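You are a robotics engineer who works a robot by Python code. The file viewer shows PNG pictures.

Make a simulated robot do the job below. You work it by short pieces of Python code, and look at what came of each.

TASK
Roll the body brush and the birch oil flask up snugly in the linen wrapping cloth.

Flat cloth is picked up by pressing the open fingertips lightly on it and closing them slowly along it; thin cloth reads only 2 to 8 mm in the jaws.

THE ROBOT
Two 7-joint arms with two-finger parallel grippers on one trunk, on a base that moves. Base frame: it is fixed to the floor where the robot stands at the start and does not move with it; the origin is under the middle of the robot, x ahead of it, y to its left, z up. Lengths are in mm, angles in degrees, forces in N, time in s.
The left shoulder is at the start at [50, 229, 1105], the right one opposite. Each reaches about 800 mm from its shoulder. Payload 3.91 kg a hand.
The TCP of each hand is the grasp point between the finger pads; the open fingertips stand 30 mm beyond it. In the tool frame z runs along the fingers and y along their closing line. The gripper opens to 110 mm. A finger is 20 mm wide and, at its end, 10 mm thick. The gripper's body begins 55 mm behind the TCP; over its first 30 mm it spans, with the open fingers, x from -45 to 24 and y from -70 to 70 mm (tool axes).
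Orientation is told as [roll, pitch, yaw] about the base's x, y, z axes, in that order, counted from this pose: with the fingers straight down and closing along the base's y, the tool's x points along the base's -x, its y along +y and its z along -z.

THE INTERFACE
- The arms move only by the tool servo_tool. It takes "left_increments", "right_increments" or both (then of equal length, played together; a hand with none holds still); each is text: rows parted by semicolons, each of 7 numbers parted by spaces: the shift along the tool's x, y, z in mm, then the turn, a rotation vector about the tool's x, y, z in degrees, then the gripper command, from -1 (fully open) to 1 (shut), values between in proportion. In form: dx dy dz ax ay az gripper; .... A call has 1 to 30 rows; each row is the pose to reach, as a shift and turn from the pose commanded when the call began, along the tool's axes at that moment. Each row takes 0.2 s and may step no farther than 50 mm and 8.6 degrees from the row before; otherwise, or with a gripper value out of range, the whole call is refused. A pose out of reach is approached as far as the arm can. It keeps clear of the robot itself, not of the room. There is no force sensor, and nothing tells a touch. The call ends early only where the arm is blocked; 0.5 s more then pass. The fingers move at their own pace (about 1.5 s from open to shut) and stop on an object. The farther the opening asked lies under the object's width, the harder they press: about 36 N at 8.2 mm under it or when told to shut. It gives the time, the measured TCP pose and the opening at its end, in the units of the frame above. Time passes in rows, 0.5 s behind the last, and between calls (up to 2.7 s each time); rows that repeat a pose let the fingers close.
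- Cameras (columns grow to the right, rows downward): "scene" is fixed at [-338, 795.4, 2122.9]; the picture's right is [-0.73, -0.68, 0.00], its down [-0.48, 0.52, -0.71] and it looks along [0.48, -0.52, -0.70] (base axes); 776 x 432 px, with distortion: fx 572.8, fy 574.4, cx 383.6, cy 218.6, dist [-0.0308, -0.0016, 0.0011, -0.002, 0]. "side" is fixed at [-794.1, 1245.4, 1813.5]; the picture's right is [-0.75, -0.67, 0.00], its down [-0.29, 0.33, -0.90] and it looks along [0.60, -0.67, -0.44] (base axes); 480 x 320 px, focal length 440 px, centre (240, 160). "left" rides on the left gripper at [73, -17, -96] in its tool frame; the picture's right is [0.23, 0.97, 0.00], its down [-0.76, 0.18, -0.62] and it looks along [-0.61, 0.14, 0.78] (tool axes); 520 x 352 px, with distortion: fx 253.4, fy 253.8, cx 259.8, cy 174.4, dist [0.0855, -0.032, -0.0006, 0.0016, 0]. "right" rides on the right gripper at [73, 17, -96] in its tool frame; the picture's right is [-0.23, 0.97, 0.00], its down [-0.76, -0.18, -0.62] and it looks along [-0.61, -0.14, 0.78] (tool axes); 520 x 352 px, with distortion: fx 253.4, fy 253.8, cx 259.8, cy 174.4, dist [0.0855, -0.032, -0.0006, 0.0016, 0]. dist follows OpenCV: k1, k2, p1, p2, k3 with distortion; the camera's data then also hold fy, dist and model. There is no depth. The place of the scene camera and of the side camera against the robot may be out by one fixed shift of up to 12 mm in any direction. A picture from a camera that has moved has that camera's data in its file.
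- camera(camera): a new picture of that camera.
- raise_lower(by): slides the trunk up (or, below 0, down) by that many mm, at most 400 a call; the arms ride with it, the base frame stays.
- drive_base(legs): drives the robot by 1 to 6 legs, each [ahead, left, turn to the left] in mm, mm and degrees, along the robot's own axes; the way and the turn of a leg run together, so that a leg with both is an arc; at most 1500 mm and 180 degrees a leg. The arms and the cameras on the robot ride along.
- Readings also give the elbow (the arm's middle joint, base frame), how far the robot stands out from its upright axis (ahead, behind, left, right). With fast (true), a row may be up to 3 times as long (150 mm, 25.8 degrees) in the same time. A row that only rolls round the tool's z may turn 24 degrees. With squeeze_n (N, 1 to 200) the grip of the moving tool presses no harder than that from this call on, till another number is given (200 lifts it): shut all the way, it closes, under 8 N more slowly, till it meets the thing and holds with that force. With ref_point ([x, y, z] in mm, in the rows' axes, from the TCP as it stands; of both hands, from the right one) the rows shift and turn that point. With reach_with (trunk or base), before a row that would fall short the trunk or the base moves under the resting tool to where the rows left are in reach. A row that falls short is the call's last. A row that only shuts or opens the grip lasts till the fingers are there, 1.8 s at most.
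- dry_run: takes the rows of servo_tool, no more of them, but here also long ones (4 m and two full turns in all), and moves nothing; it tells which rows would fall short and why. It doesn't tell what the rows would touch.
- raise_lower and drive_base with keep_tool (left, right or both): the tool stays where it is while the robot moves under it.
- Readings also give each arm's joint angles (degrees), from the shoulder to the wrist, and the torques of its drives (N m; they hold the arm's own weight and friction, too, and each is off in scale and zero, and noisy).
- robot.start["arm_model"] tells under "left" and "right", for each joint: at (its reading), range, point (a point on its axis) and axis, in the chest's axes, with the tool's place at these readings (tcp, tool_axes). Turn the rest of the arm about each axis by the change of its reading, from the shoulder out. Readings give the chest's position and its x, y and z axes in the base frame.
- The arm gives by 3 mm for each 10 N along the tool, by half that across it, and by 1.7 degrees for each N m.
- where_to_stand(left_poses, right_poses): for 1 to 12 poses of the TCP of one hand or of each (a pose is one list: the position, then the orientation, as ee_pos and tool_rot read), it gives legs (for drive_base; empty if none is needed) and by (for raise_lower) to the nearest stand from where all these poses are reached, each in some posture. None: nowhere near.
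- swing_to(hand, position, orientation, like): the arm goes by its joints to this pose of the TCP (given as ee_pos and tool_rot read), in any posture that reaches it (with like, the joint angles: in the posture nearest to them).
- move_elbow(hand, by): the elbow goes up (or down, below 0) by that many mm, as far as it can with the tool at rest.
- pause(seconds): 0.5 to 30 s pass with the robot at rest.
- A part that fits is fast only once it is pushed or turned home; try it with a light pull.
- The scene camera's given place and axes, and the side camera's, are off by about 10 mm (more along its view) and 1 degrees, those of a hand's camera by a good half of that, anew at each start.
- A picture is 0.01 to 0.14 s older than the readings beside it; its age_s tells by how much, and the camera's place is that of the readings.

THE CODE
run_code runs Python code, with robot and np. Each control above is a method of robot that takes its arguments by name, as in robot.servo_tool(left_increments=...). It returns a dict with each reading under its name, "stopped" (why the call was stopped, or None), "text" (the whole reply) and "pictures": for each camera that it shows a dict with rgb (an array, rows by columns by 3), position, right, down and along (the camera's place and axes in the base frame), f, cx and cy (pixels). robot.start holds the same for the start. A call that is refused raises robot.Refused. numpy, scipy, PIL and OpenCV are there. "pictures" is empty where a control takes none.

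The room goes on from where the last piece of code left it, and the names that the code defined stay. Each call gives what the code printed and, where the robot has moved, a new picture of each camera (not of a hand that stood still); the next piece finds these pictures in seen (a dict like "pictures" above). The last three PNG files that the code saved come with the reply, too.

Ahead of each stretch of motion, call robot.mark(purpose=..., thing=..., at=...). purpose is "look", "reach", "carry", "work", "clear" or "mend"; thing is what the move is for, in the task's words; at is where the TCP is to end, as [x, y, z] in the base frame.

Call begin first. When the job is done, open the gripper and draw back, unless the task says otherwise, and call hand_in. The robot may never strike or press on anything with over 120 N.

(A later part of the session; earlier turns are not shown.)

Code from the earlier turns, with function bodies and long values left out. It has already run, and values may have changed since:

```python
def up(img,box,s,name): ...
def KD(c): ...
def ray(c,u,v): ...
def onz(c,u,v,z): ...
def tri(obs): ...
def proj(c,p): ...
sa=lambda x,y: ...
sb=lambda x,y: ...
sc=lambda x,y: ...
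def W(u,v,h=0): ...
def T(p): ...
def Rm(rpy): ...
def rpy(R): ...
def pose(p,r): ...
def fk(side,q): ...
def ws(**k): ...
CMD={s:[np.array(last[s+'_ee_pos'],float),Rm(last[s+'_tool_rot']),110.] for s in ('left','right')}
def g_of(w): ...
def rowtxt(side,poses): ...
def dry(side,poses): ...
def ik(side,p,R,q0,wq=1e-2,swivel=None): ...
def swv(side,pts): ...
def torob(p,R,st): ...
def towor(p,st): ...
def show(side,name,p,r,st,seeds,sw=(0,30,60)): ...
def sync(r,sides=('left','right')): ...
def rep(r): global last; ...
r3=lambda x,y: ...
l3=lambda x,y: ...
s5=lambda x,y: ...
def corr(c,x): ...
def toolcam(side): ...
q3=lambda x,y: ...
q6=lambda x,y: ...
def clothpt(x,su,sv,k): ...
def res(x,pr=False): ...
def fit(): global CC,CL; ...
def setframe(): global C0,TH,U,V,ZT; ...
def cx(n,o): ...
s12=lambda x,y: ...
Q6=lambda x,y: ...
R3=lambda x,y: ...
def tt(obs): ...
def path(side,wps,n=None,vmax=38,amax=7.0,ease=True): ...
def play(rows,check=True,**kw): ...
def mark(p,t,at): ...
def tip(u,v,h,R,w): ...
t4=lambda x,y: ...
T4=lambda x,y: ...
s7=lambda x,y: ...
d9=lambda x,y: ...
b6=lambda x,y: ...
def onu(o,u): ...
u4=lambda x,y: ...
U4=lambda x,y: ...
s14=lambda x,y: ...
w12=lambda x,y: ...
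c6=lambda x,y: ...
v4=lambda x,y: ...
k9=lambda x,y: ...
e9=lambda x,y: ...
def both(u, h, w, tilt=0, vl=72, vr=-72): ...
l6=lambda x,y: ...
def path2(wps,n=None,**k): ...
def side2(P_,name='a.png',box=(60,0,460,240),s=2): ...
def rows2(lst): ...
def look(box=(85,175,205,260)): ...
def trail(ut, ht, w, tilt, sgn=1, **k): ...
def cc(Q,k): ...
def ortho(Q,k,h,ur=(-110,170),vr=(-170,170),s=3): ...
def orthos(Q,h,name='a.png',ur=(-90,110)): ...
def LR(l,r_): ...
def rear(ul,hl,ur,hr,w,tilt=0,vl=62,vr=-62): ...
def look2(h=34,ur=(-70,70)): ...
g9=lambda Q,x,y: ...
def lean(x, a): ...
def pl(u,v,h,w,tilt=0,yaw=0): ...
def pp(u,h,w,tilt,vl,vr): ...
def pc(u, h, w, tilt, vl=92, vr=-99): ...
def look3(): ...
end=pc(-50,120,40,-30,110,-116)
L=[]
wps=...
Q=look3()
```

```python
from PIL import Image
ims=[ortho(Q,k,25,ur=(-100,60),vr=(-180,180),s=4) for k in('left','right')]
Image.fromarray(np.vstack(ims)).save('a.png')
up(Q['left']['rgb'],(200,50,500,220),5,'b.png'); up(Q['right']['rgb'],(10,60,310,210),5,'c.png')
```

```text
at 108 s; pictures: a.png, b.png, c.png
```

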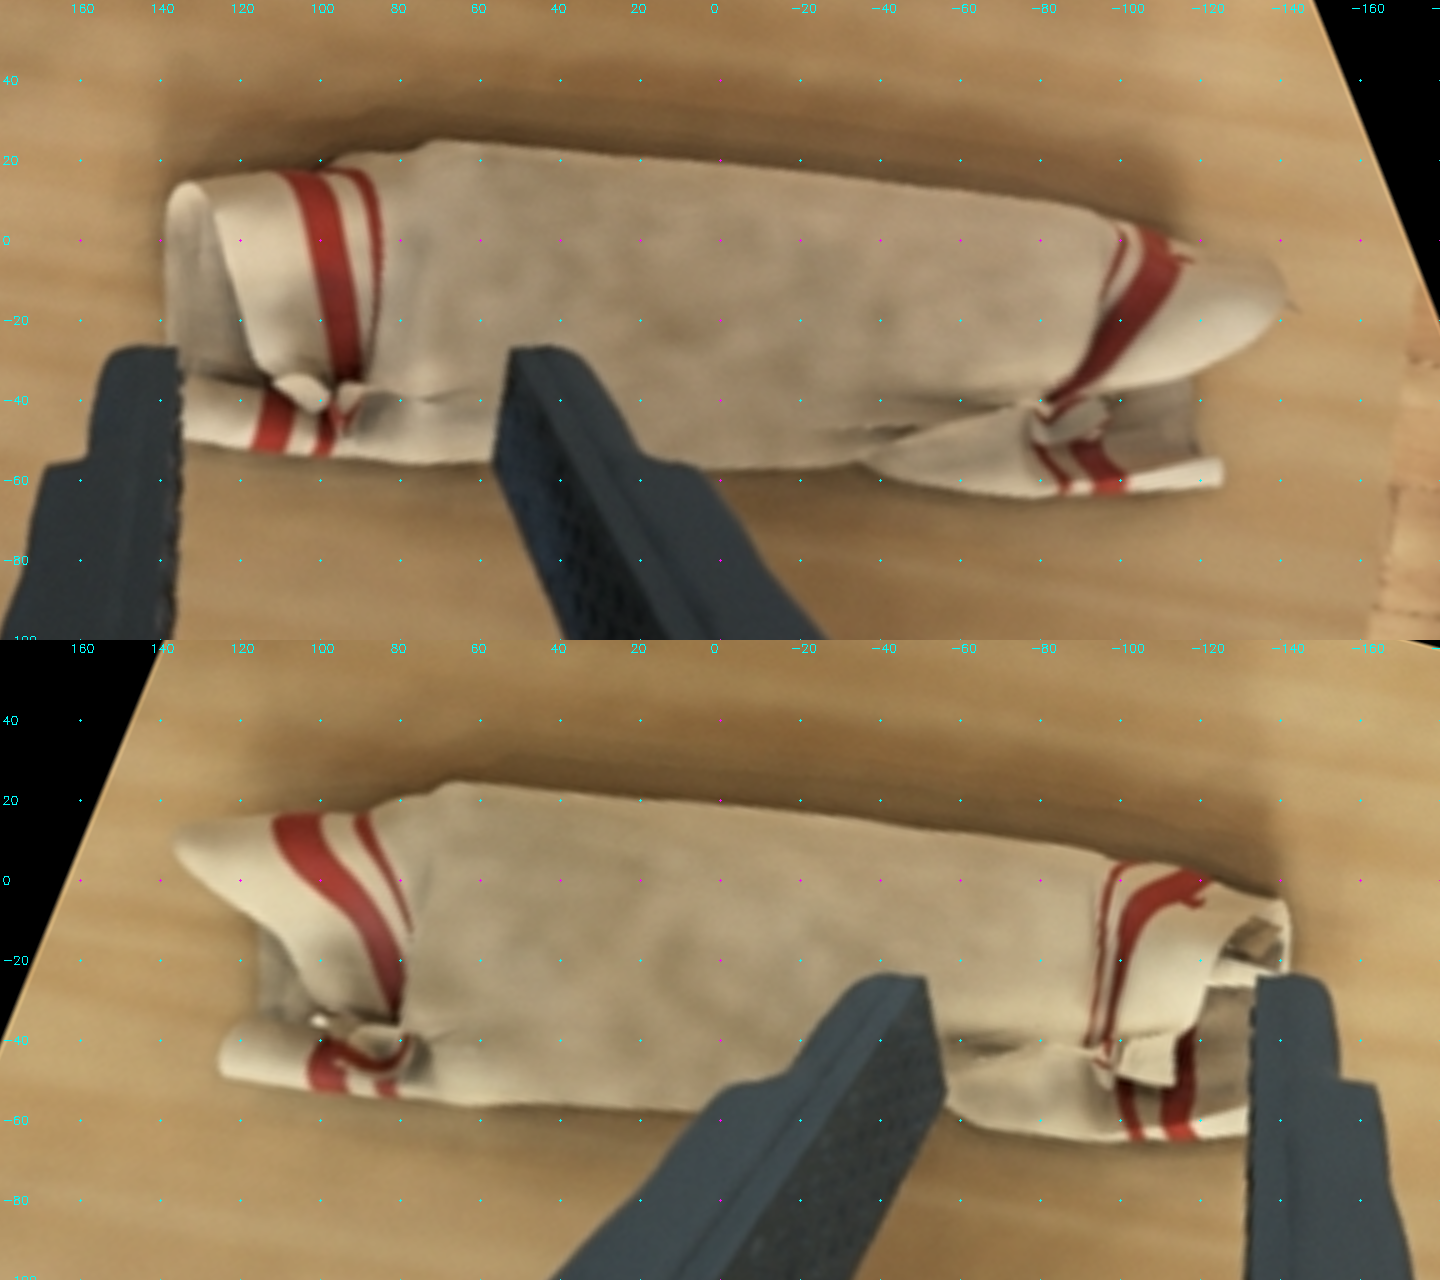

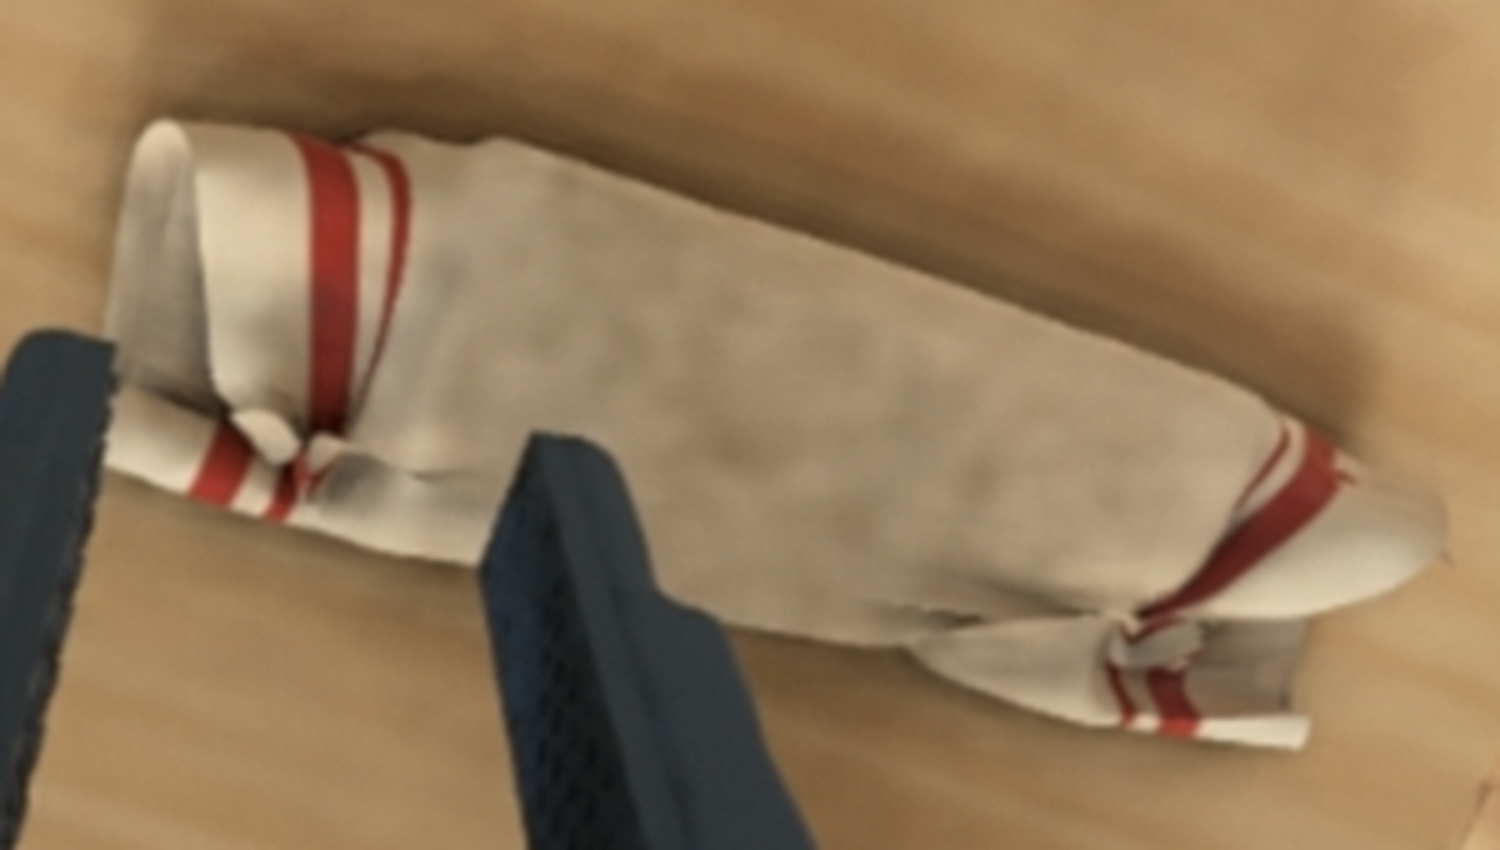

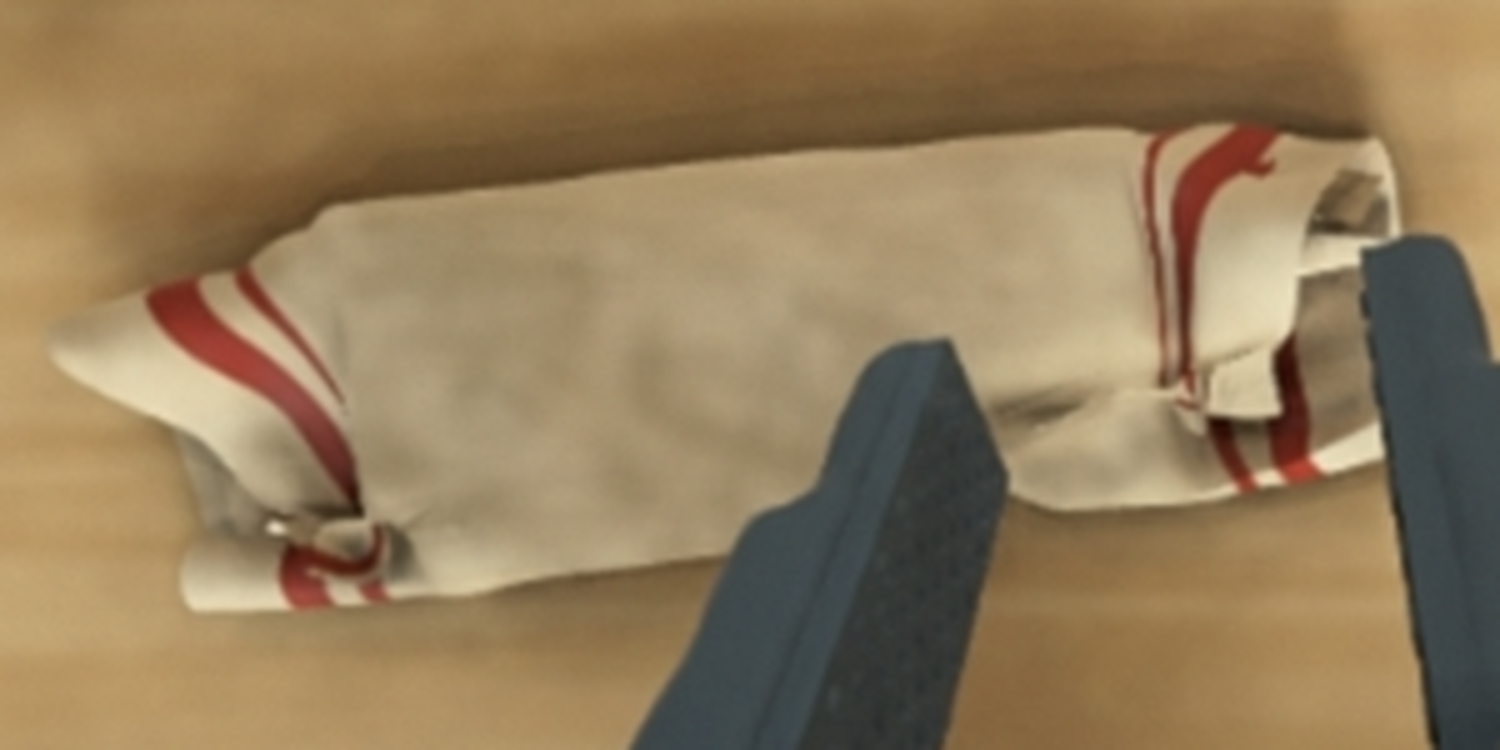

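```python
wps=[pc(-62,165,70,-27,106.5,-113),pc(-80,195,100,-24,106.5,-113)]
mark('clear','linen wrapping cloth',wps[-1]['left'][0])
r=play(path2(wps,n=6),squeeze_n=200)
Q=look3()
ims=[ortho(Q,k,25,ur=(-100,60),vr=(-180,180),s=4) for k in('left','right')]
Image.fromarray(np.vstack(ims)).save('a.png')
```

```text
t 109.2 stopped None base [52.2, 211.9, 22.9] out [451.0, 295.0, 504.0, 421.0] chest [52.2, 212.4, 1106.3]
  left [363.5, 512.8, 1075.7] [0.1, 24.0, -157.9] w 100.1 uvh [-82.8 106.9 228.1] elbow [-259.  390.  392.] q [127.5, 46.6, -101.4, 124.2, 96.9, -83.1, -104.6]
  right [447.0, 309.7, 1073.8] [0.0, 24.3, -157.7] w 99.7 uvh [ -82.2 -112.7  226.2] elbow [-199. -411.  419.] q [125.8, 28.8, -98.7, 118.0, 97.5, -82.8, -91.4]
  dev left [0.1 0.5 1.6]
  dev right [ 0.7  0.6 -0.3]
at 109 s; pictures: scene, right, left, side, b.png, c.png, a.png
```

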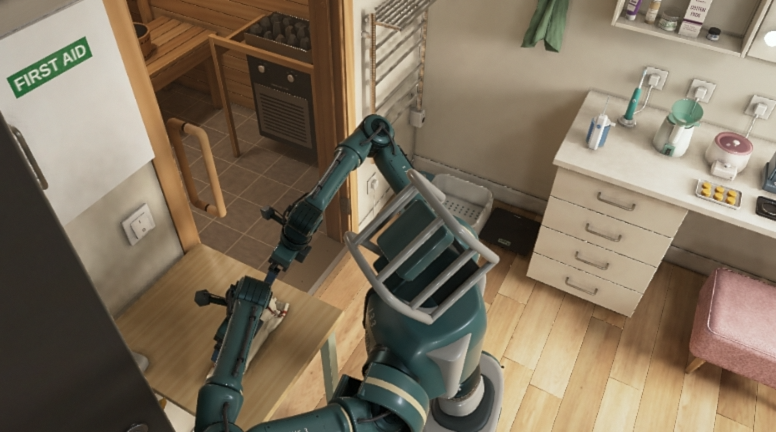

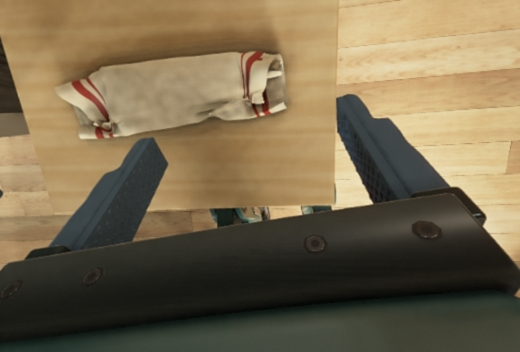

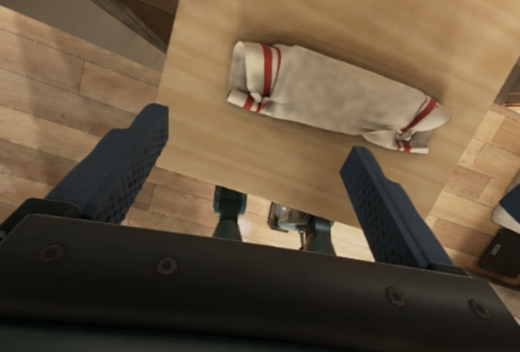

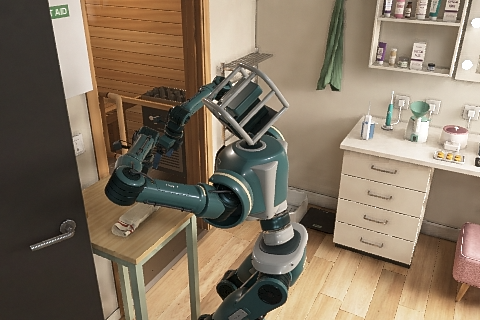

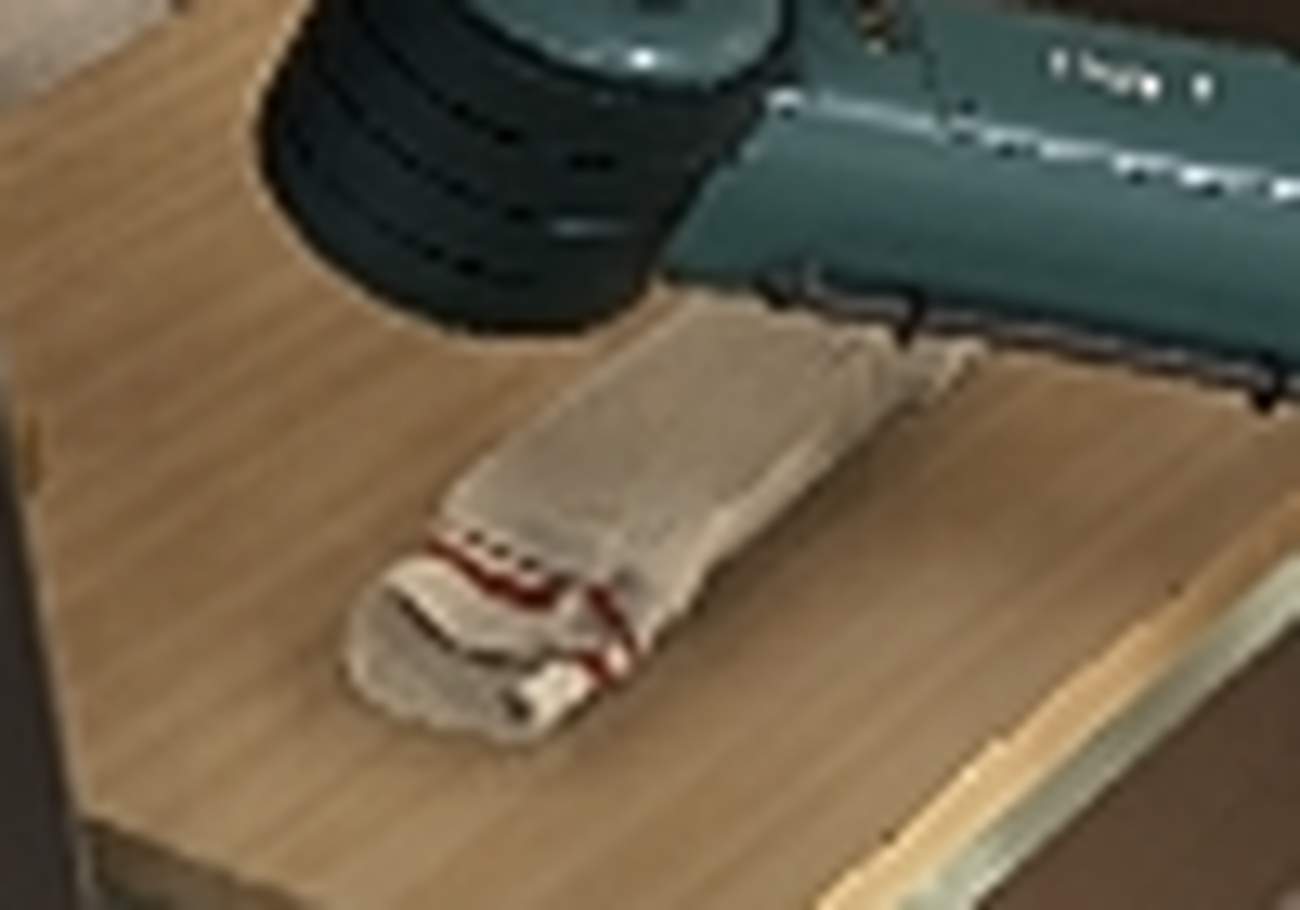

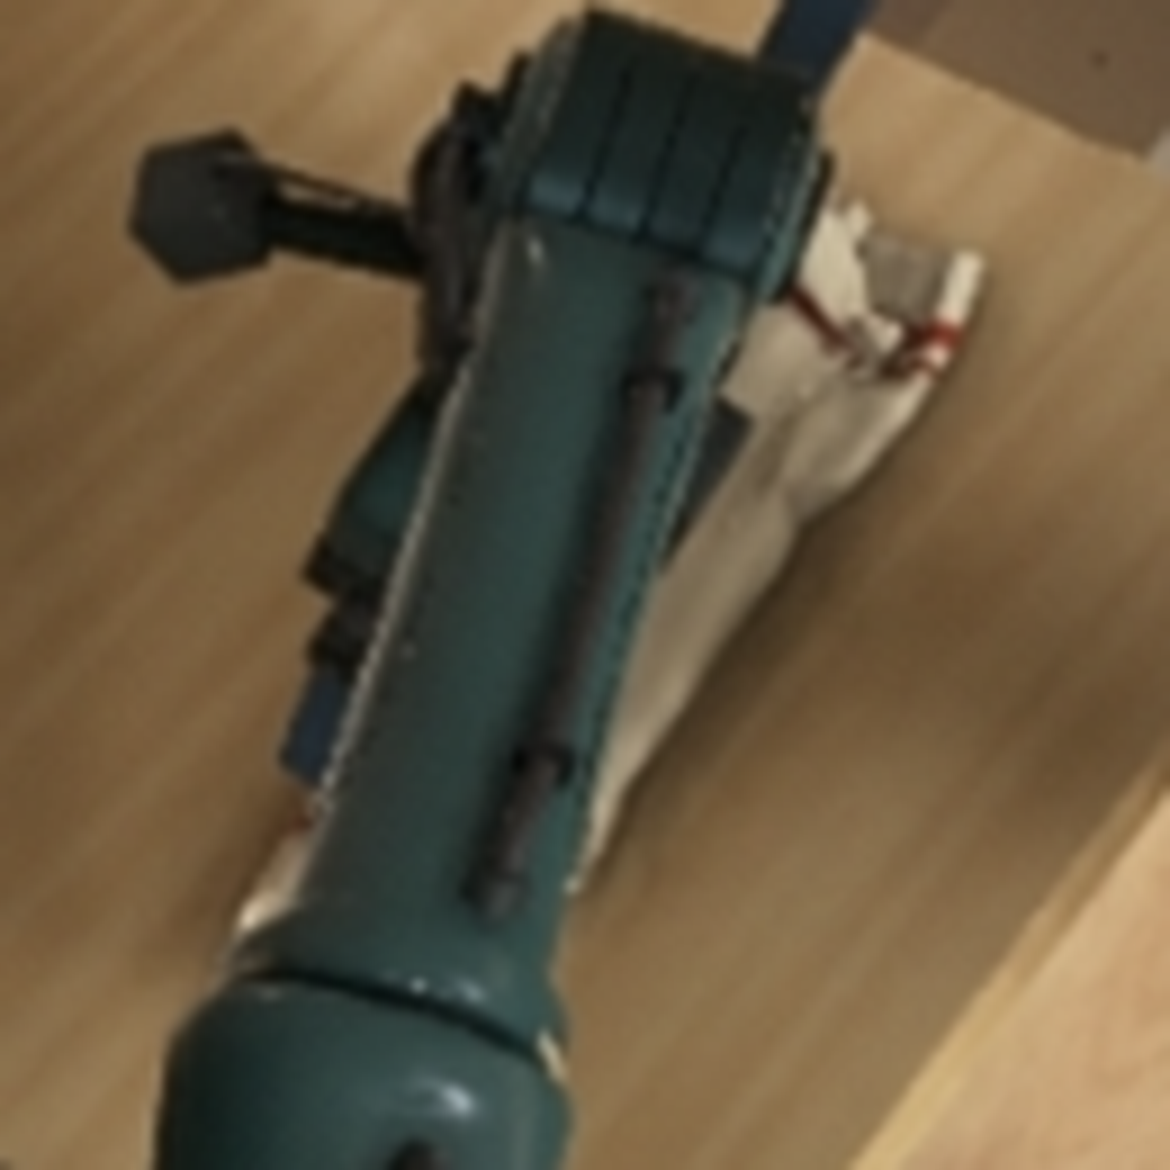

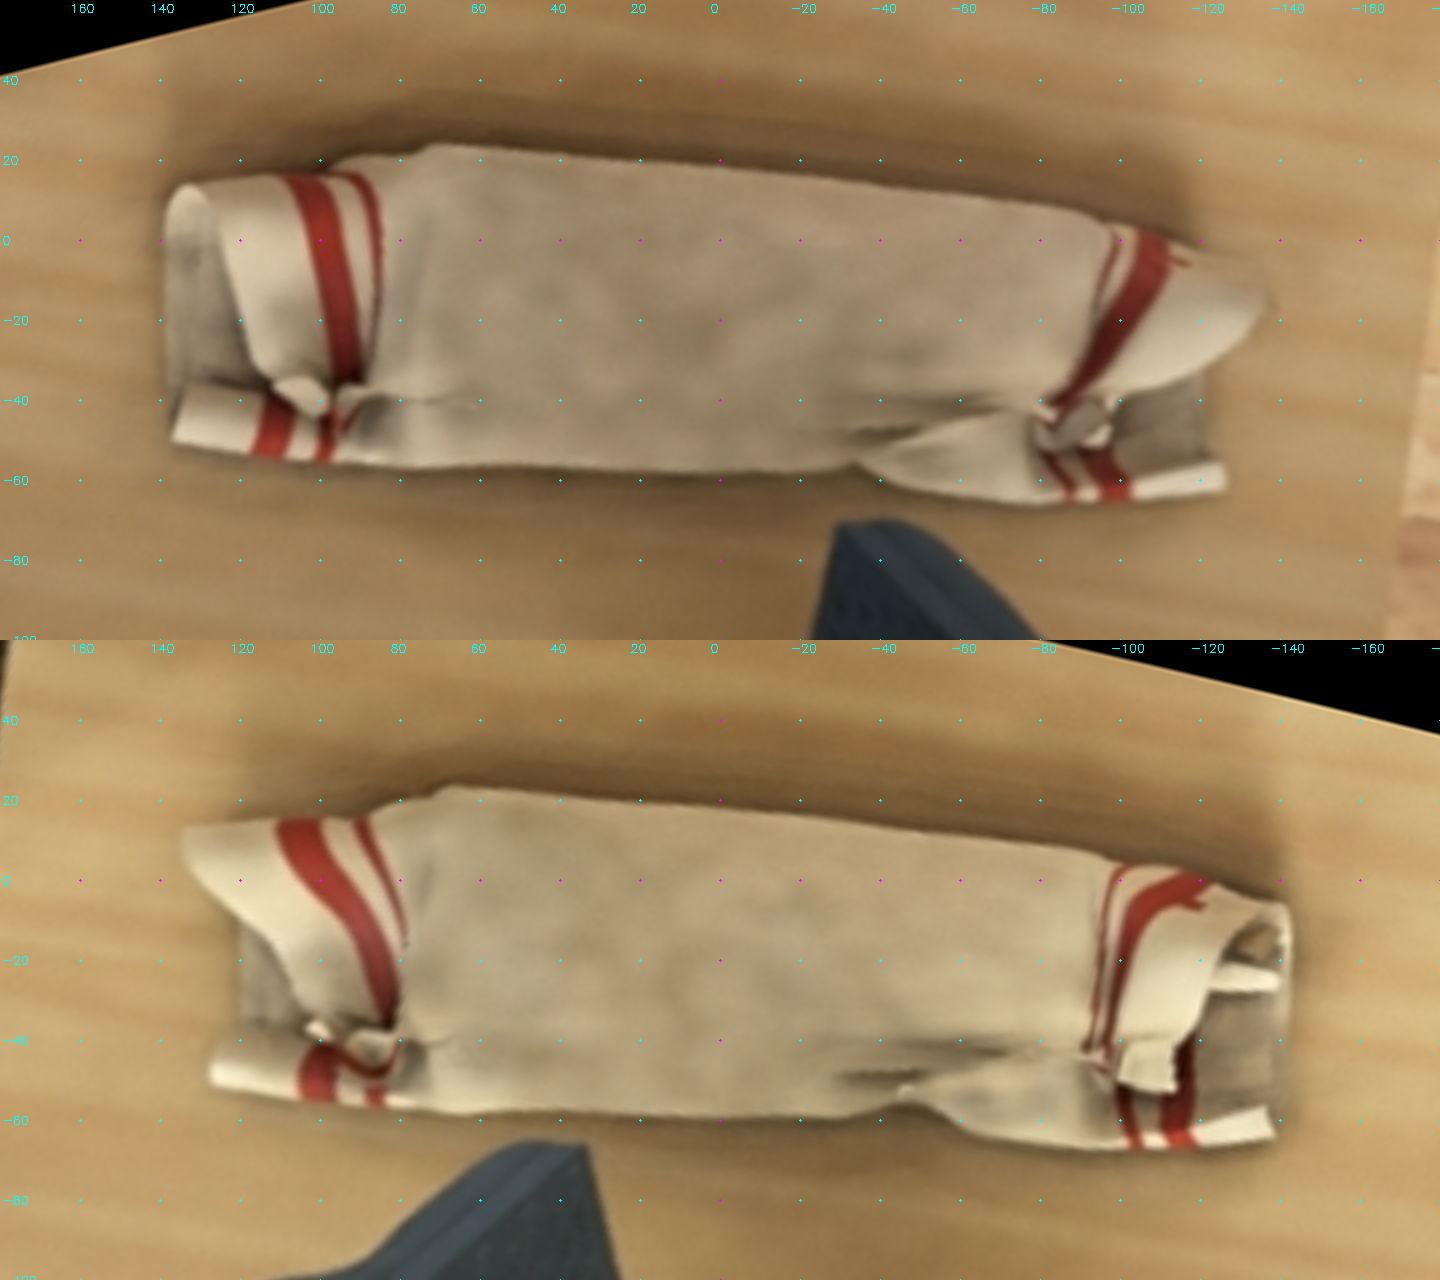

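Request:
hand_in()

```text
Handed in.
```

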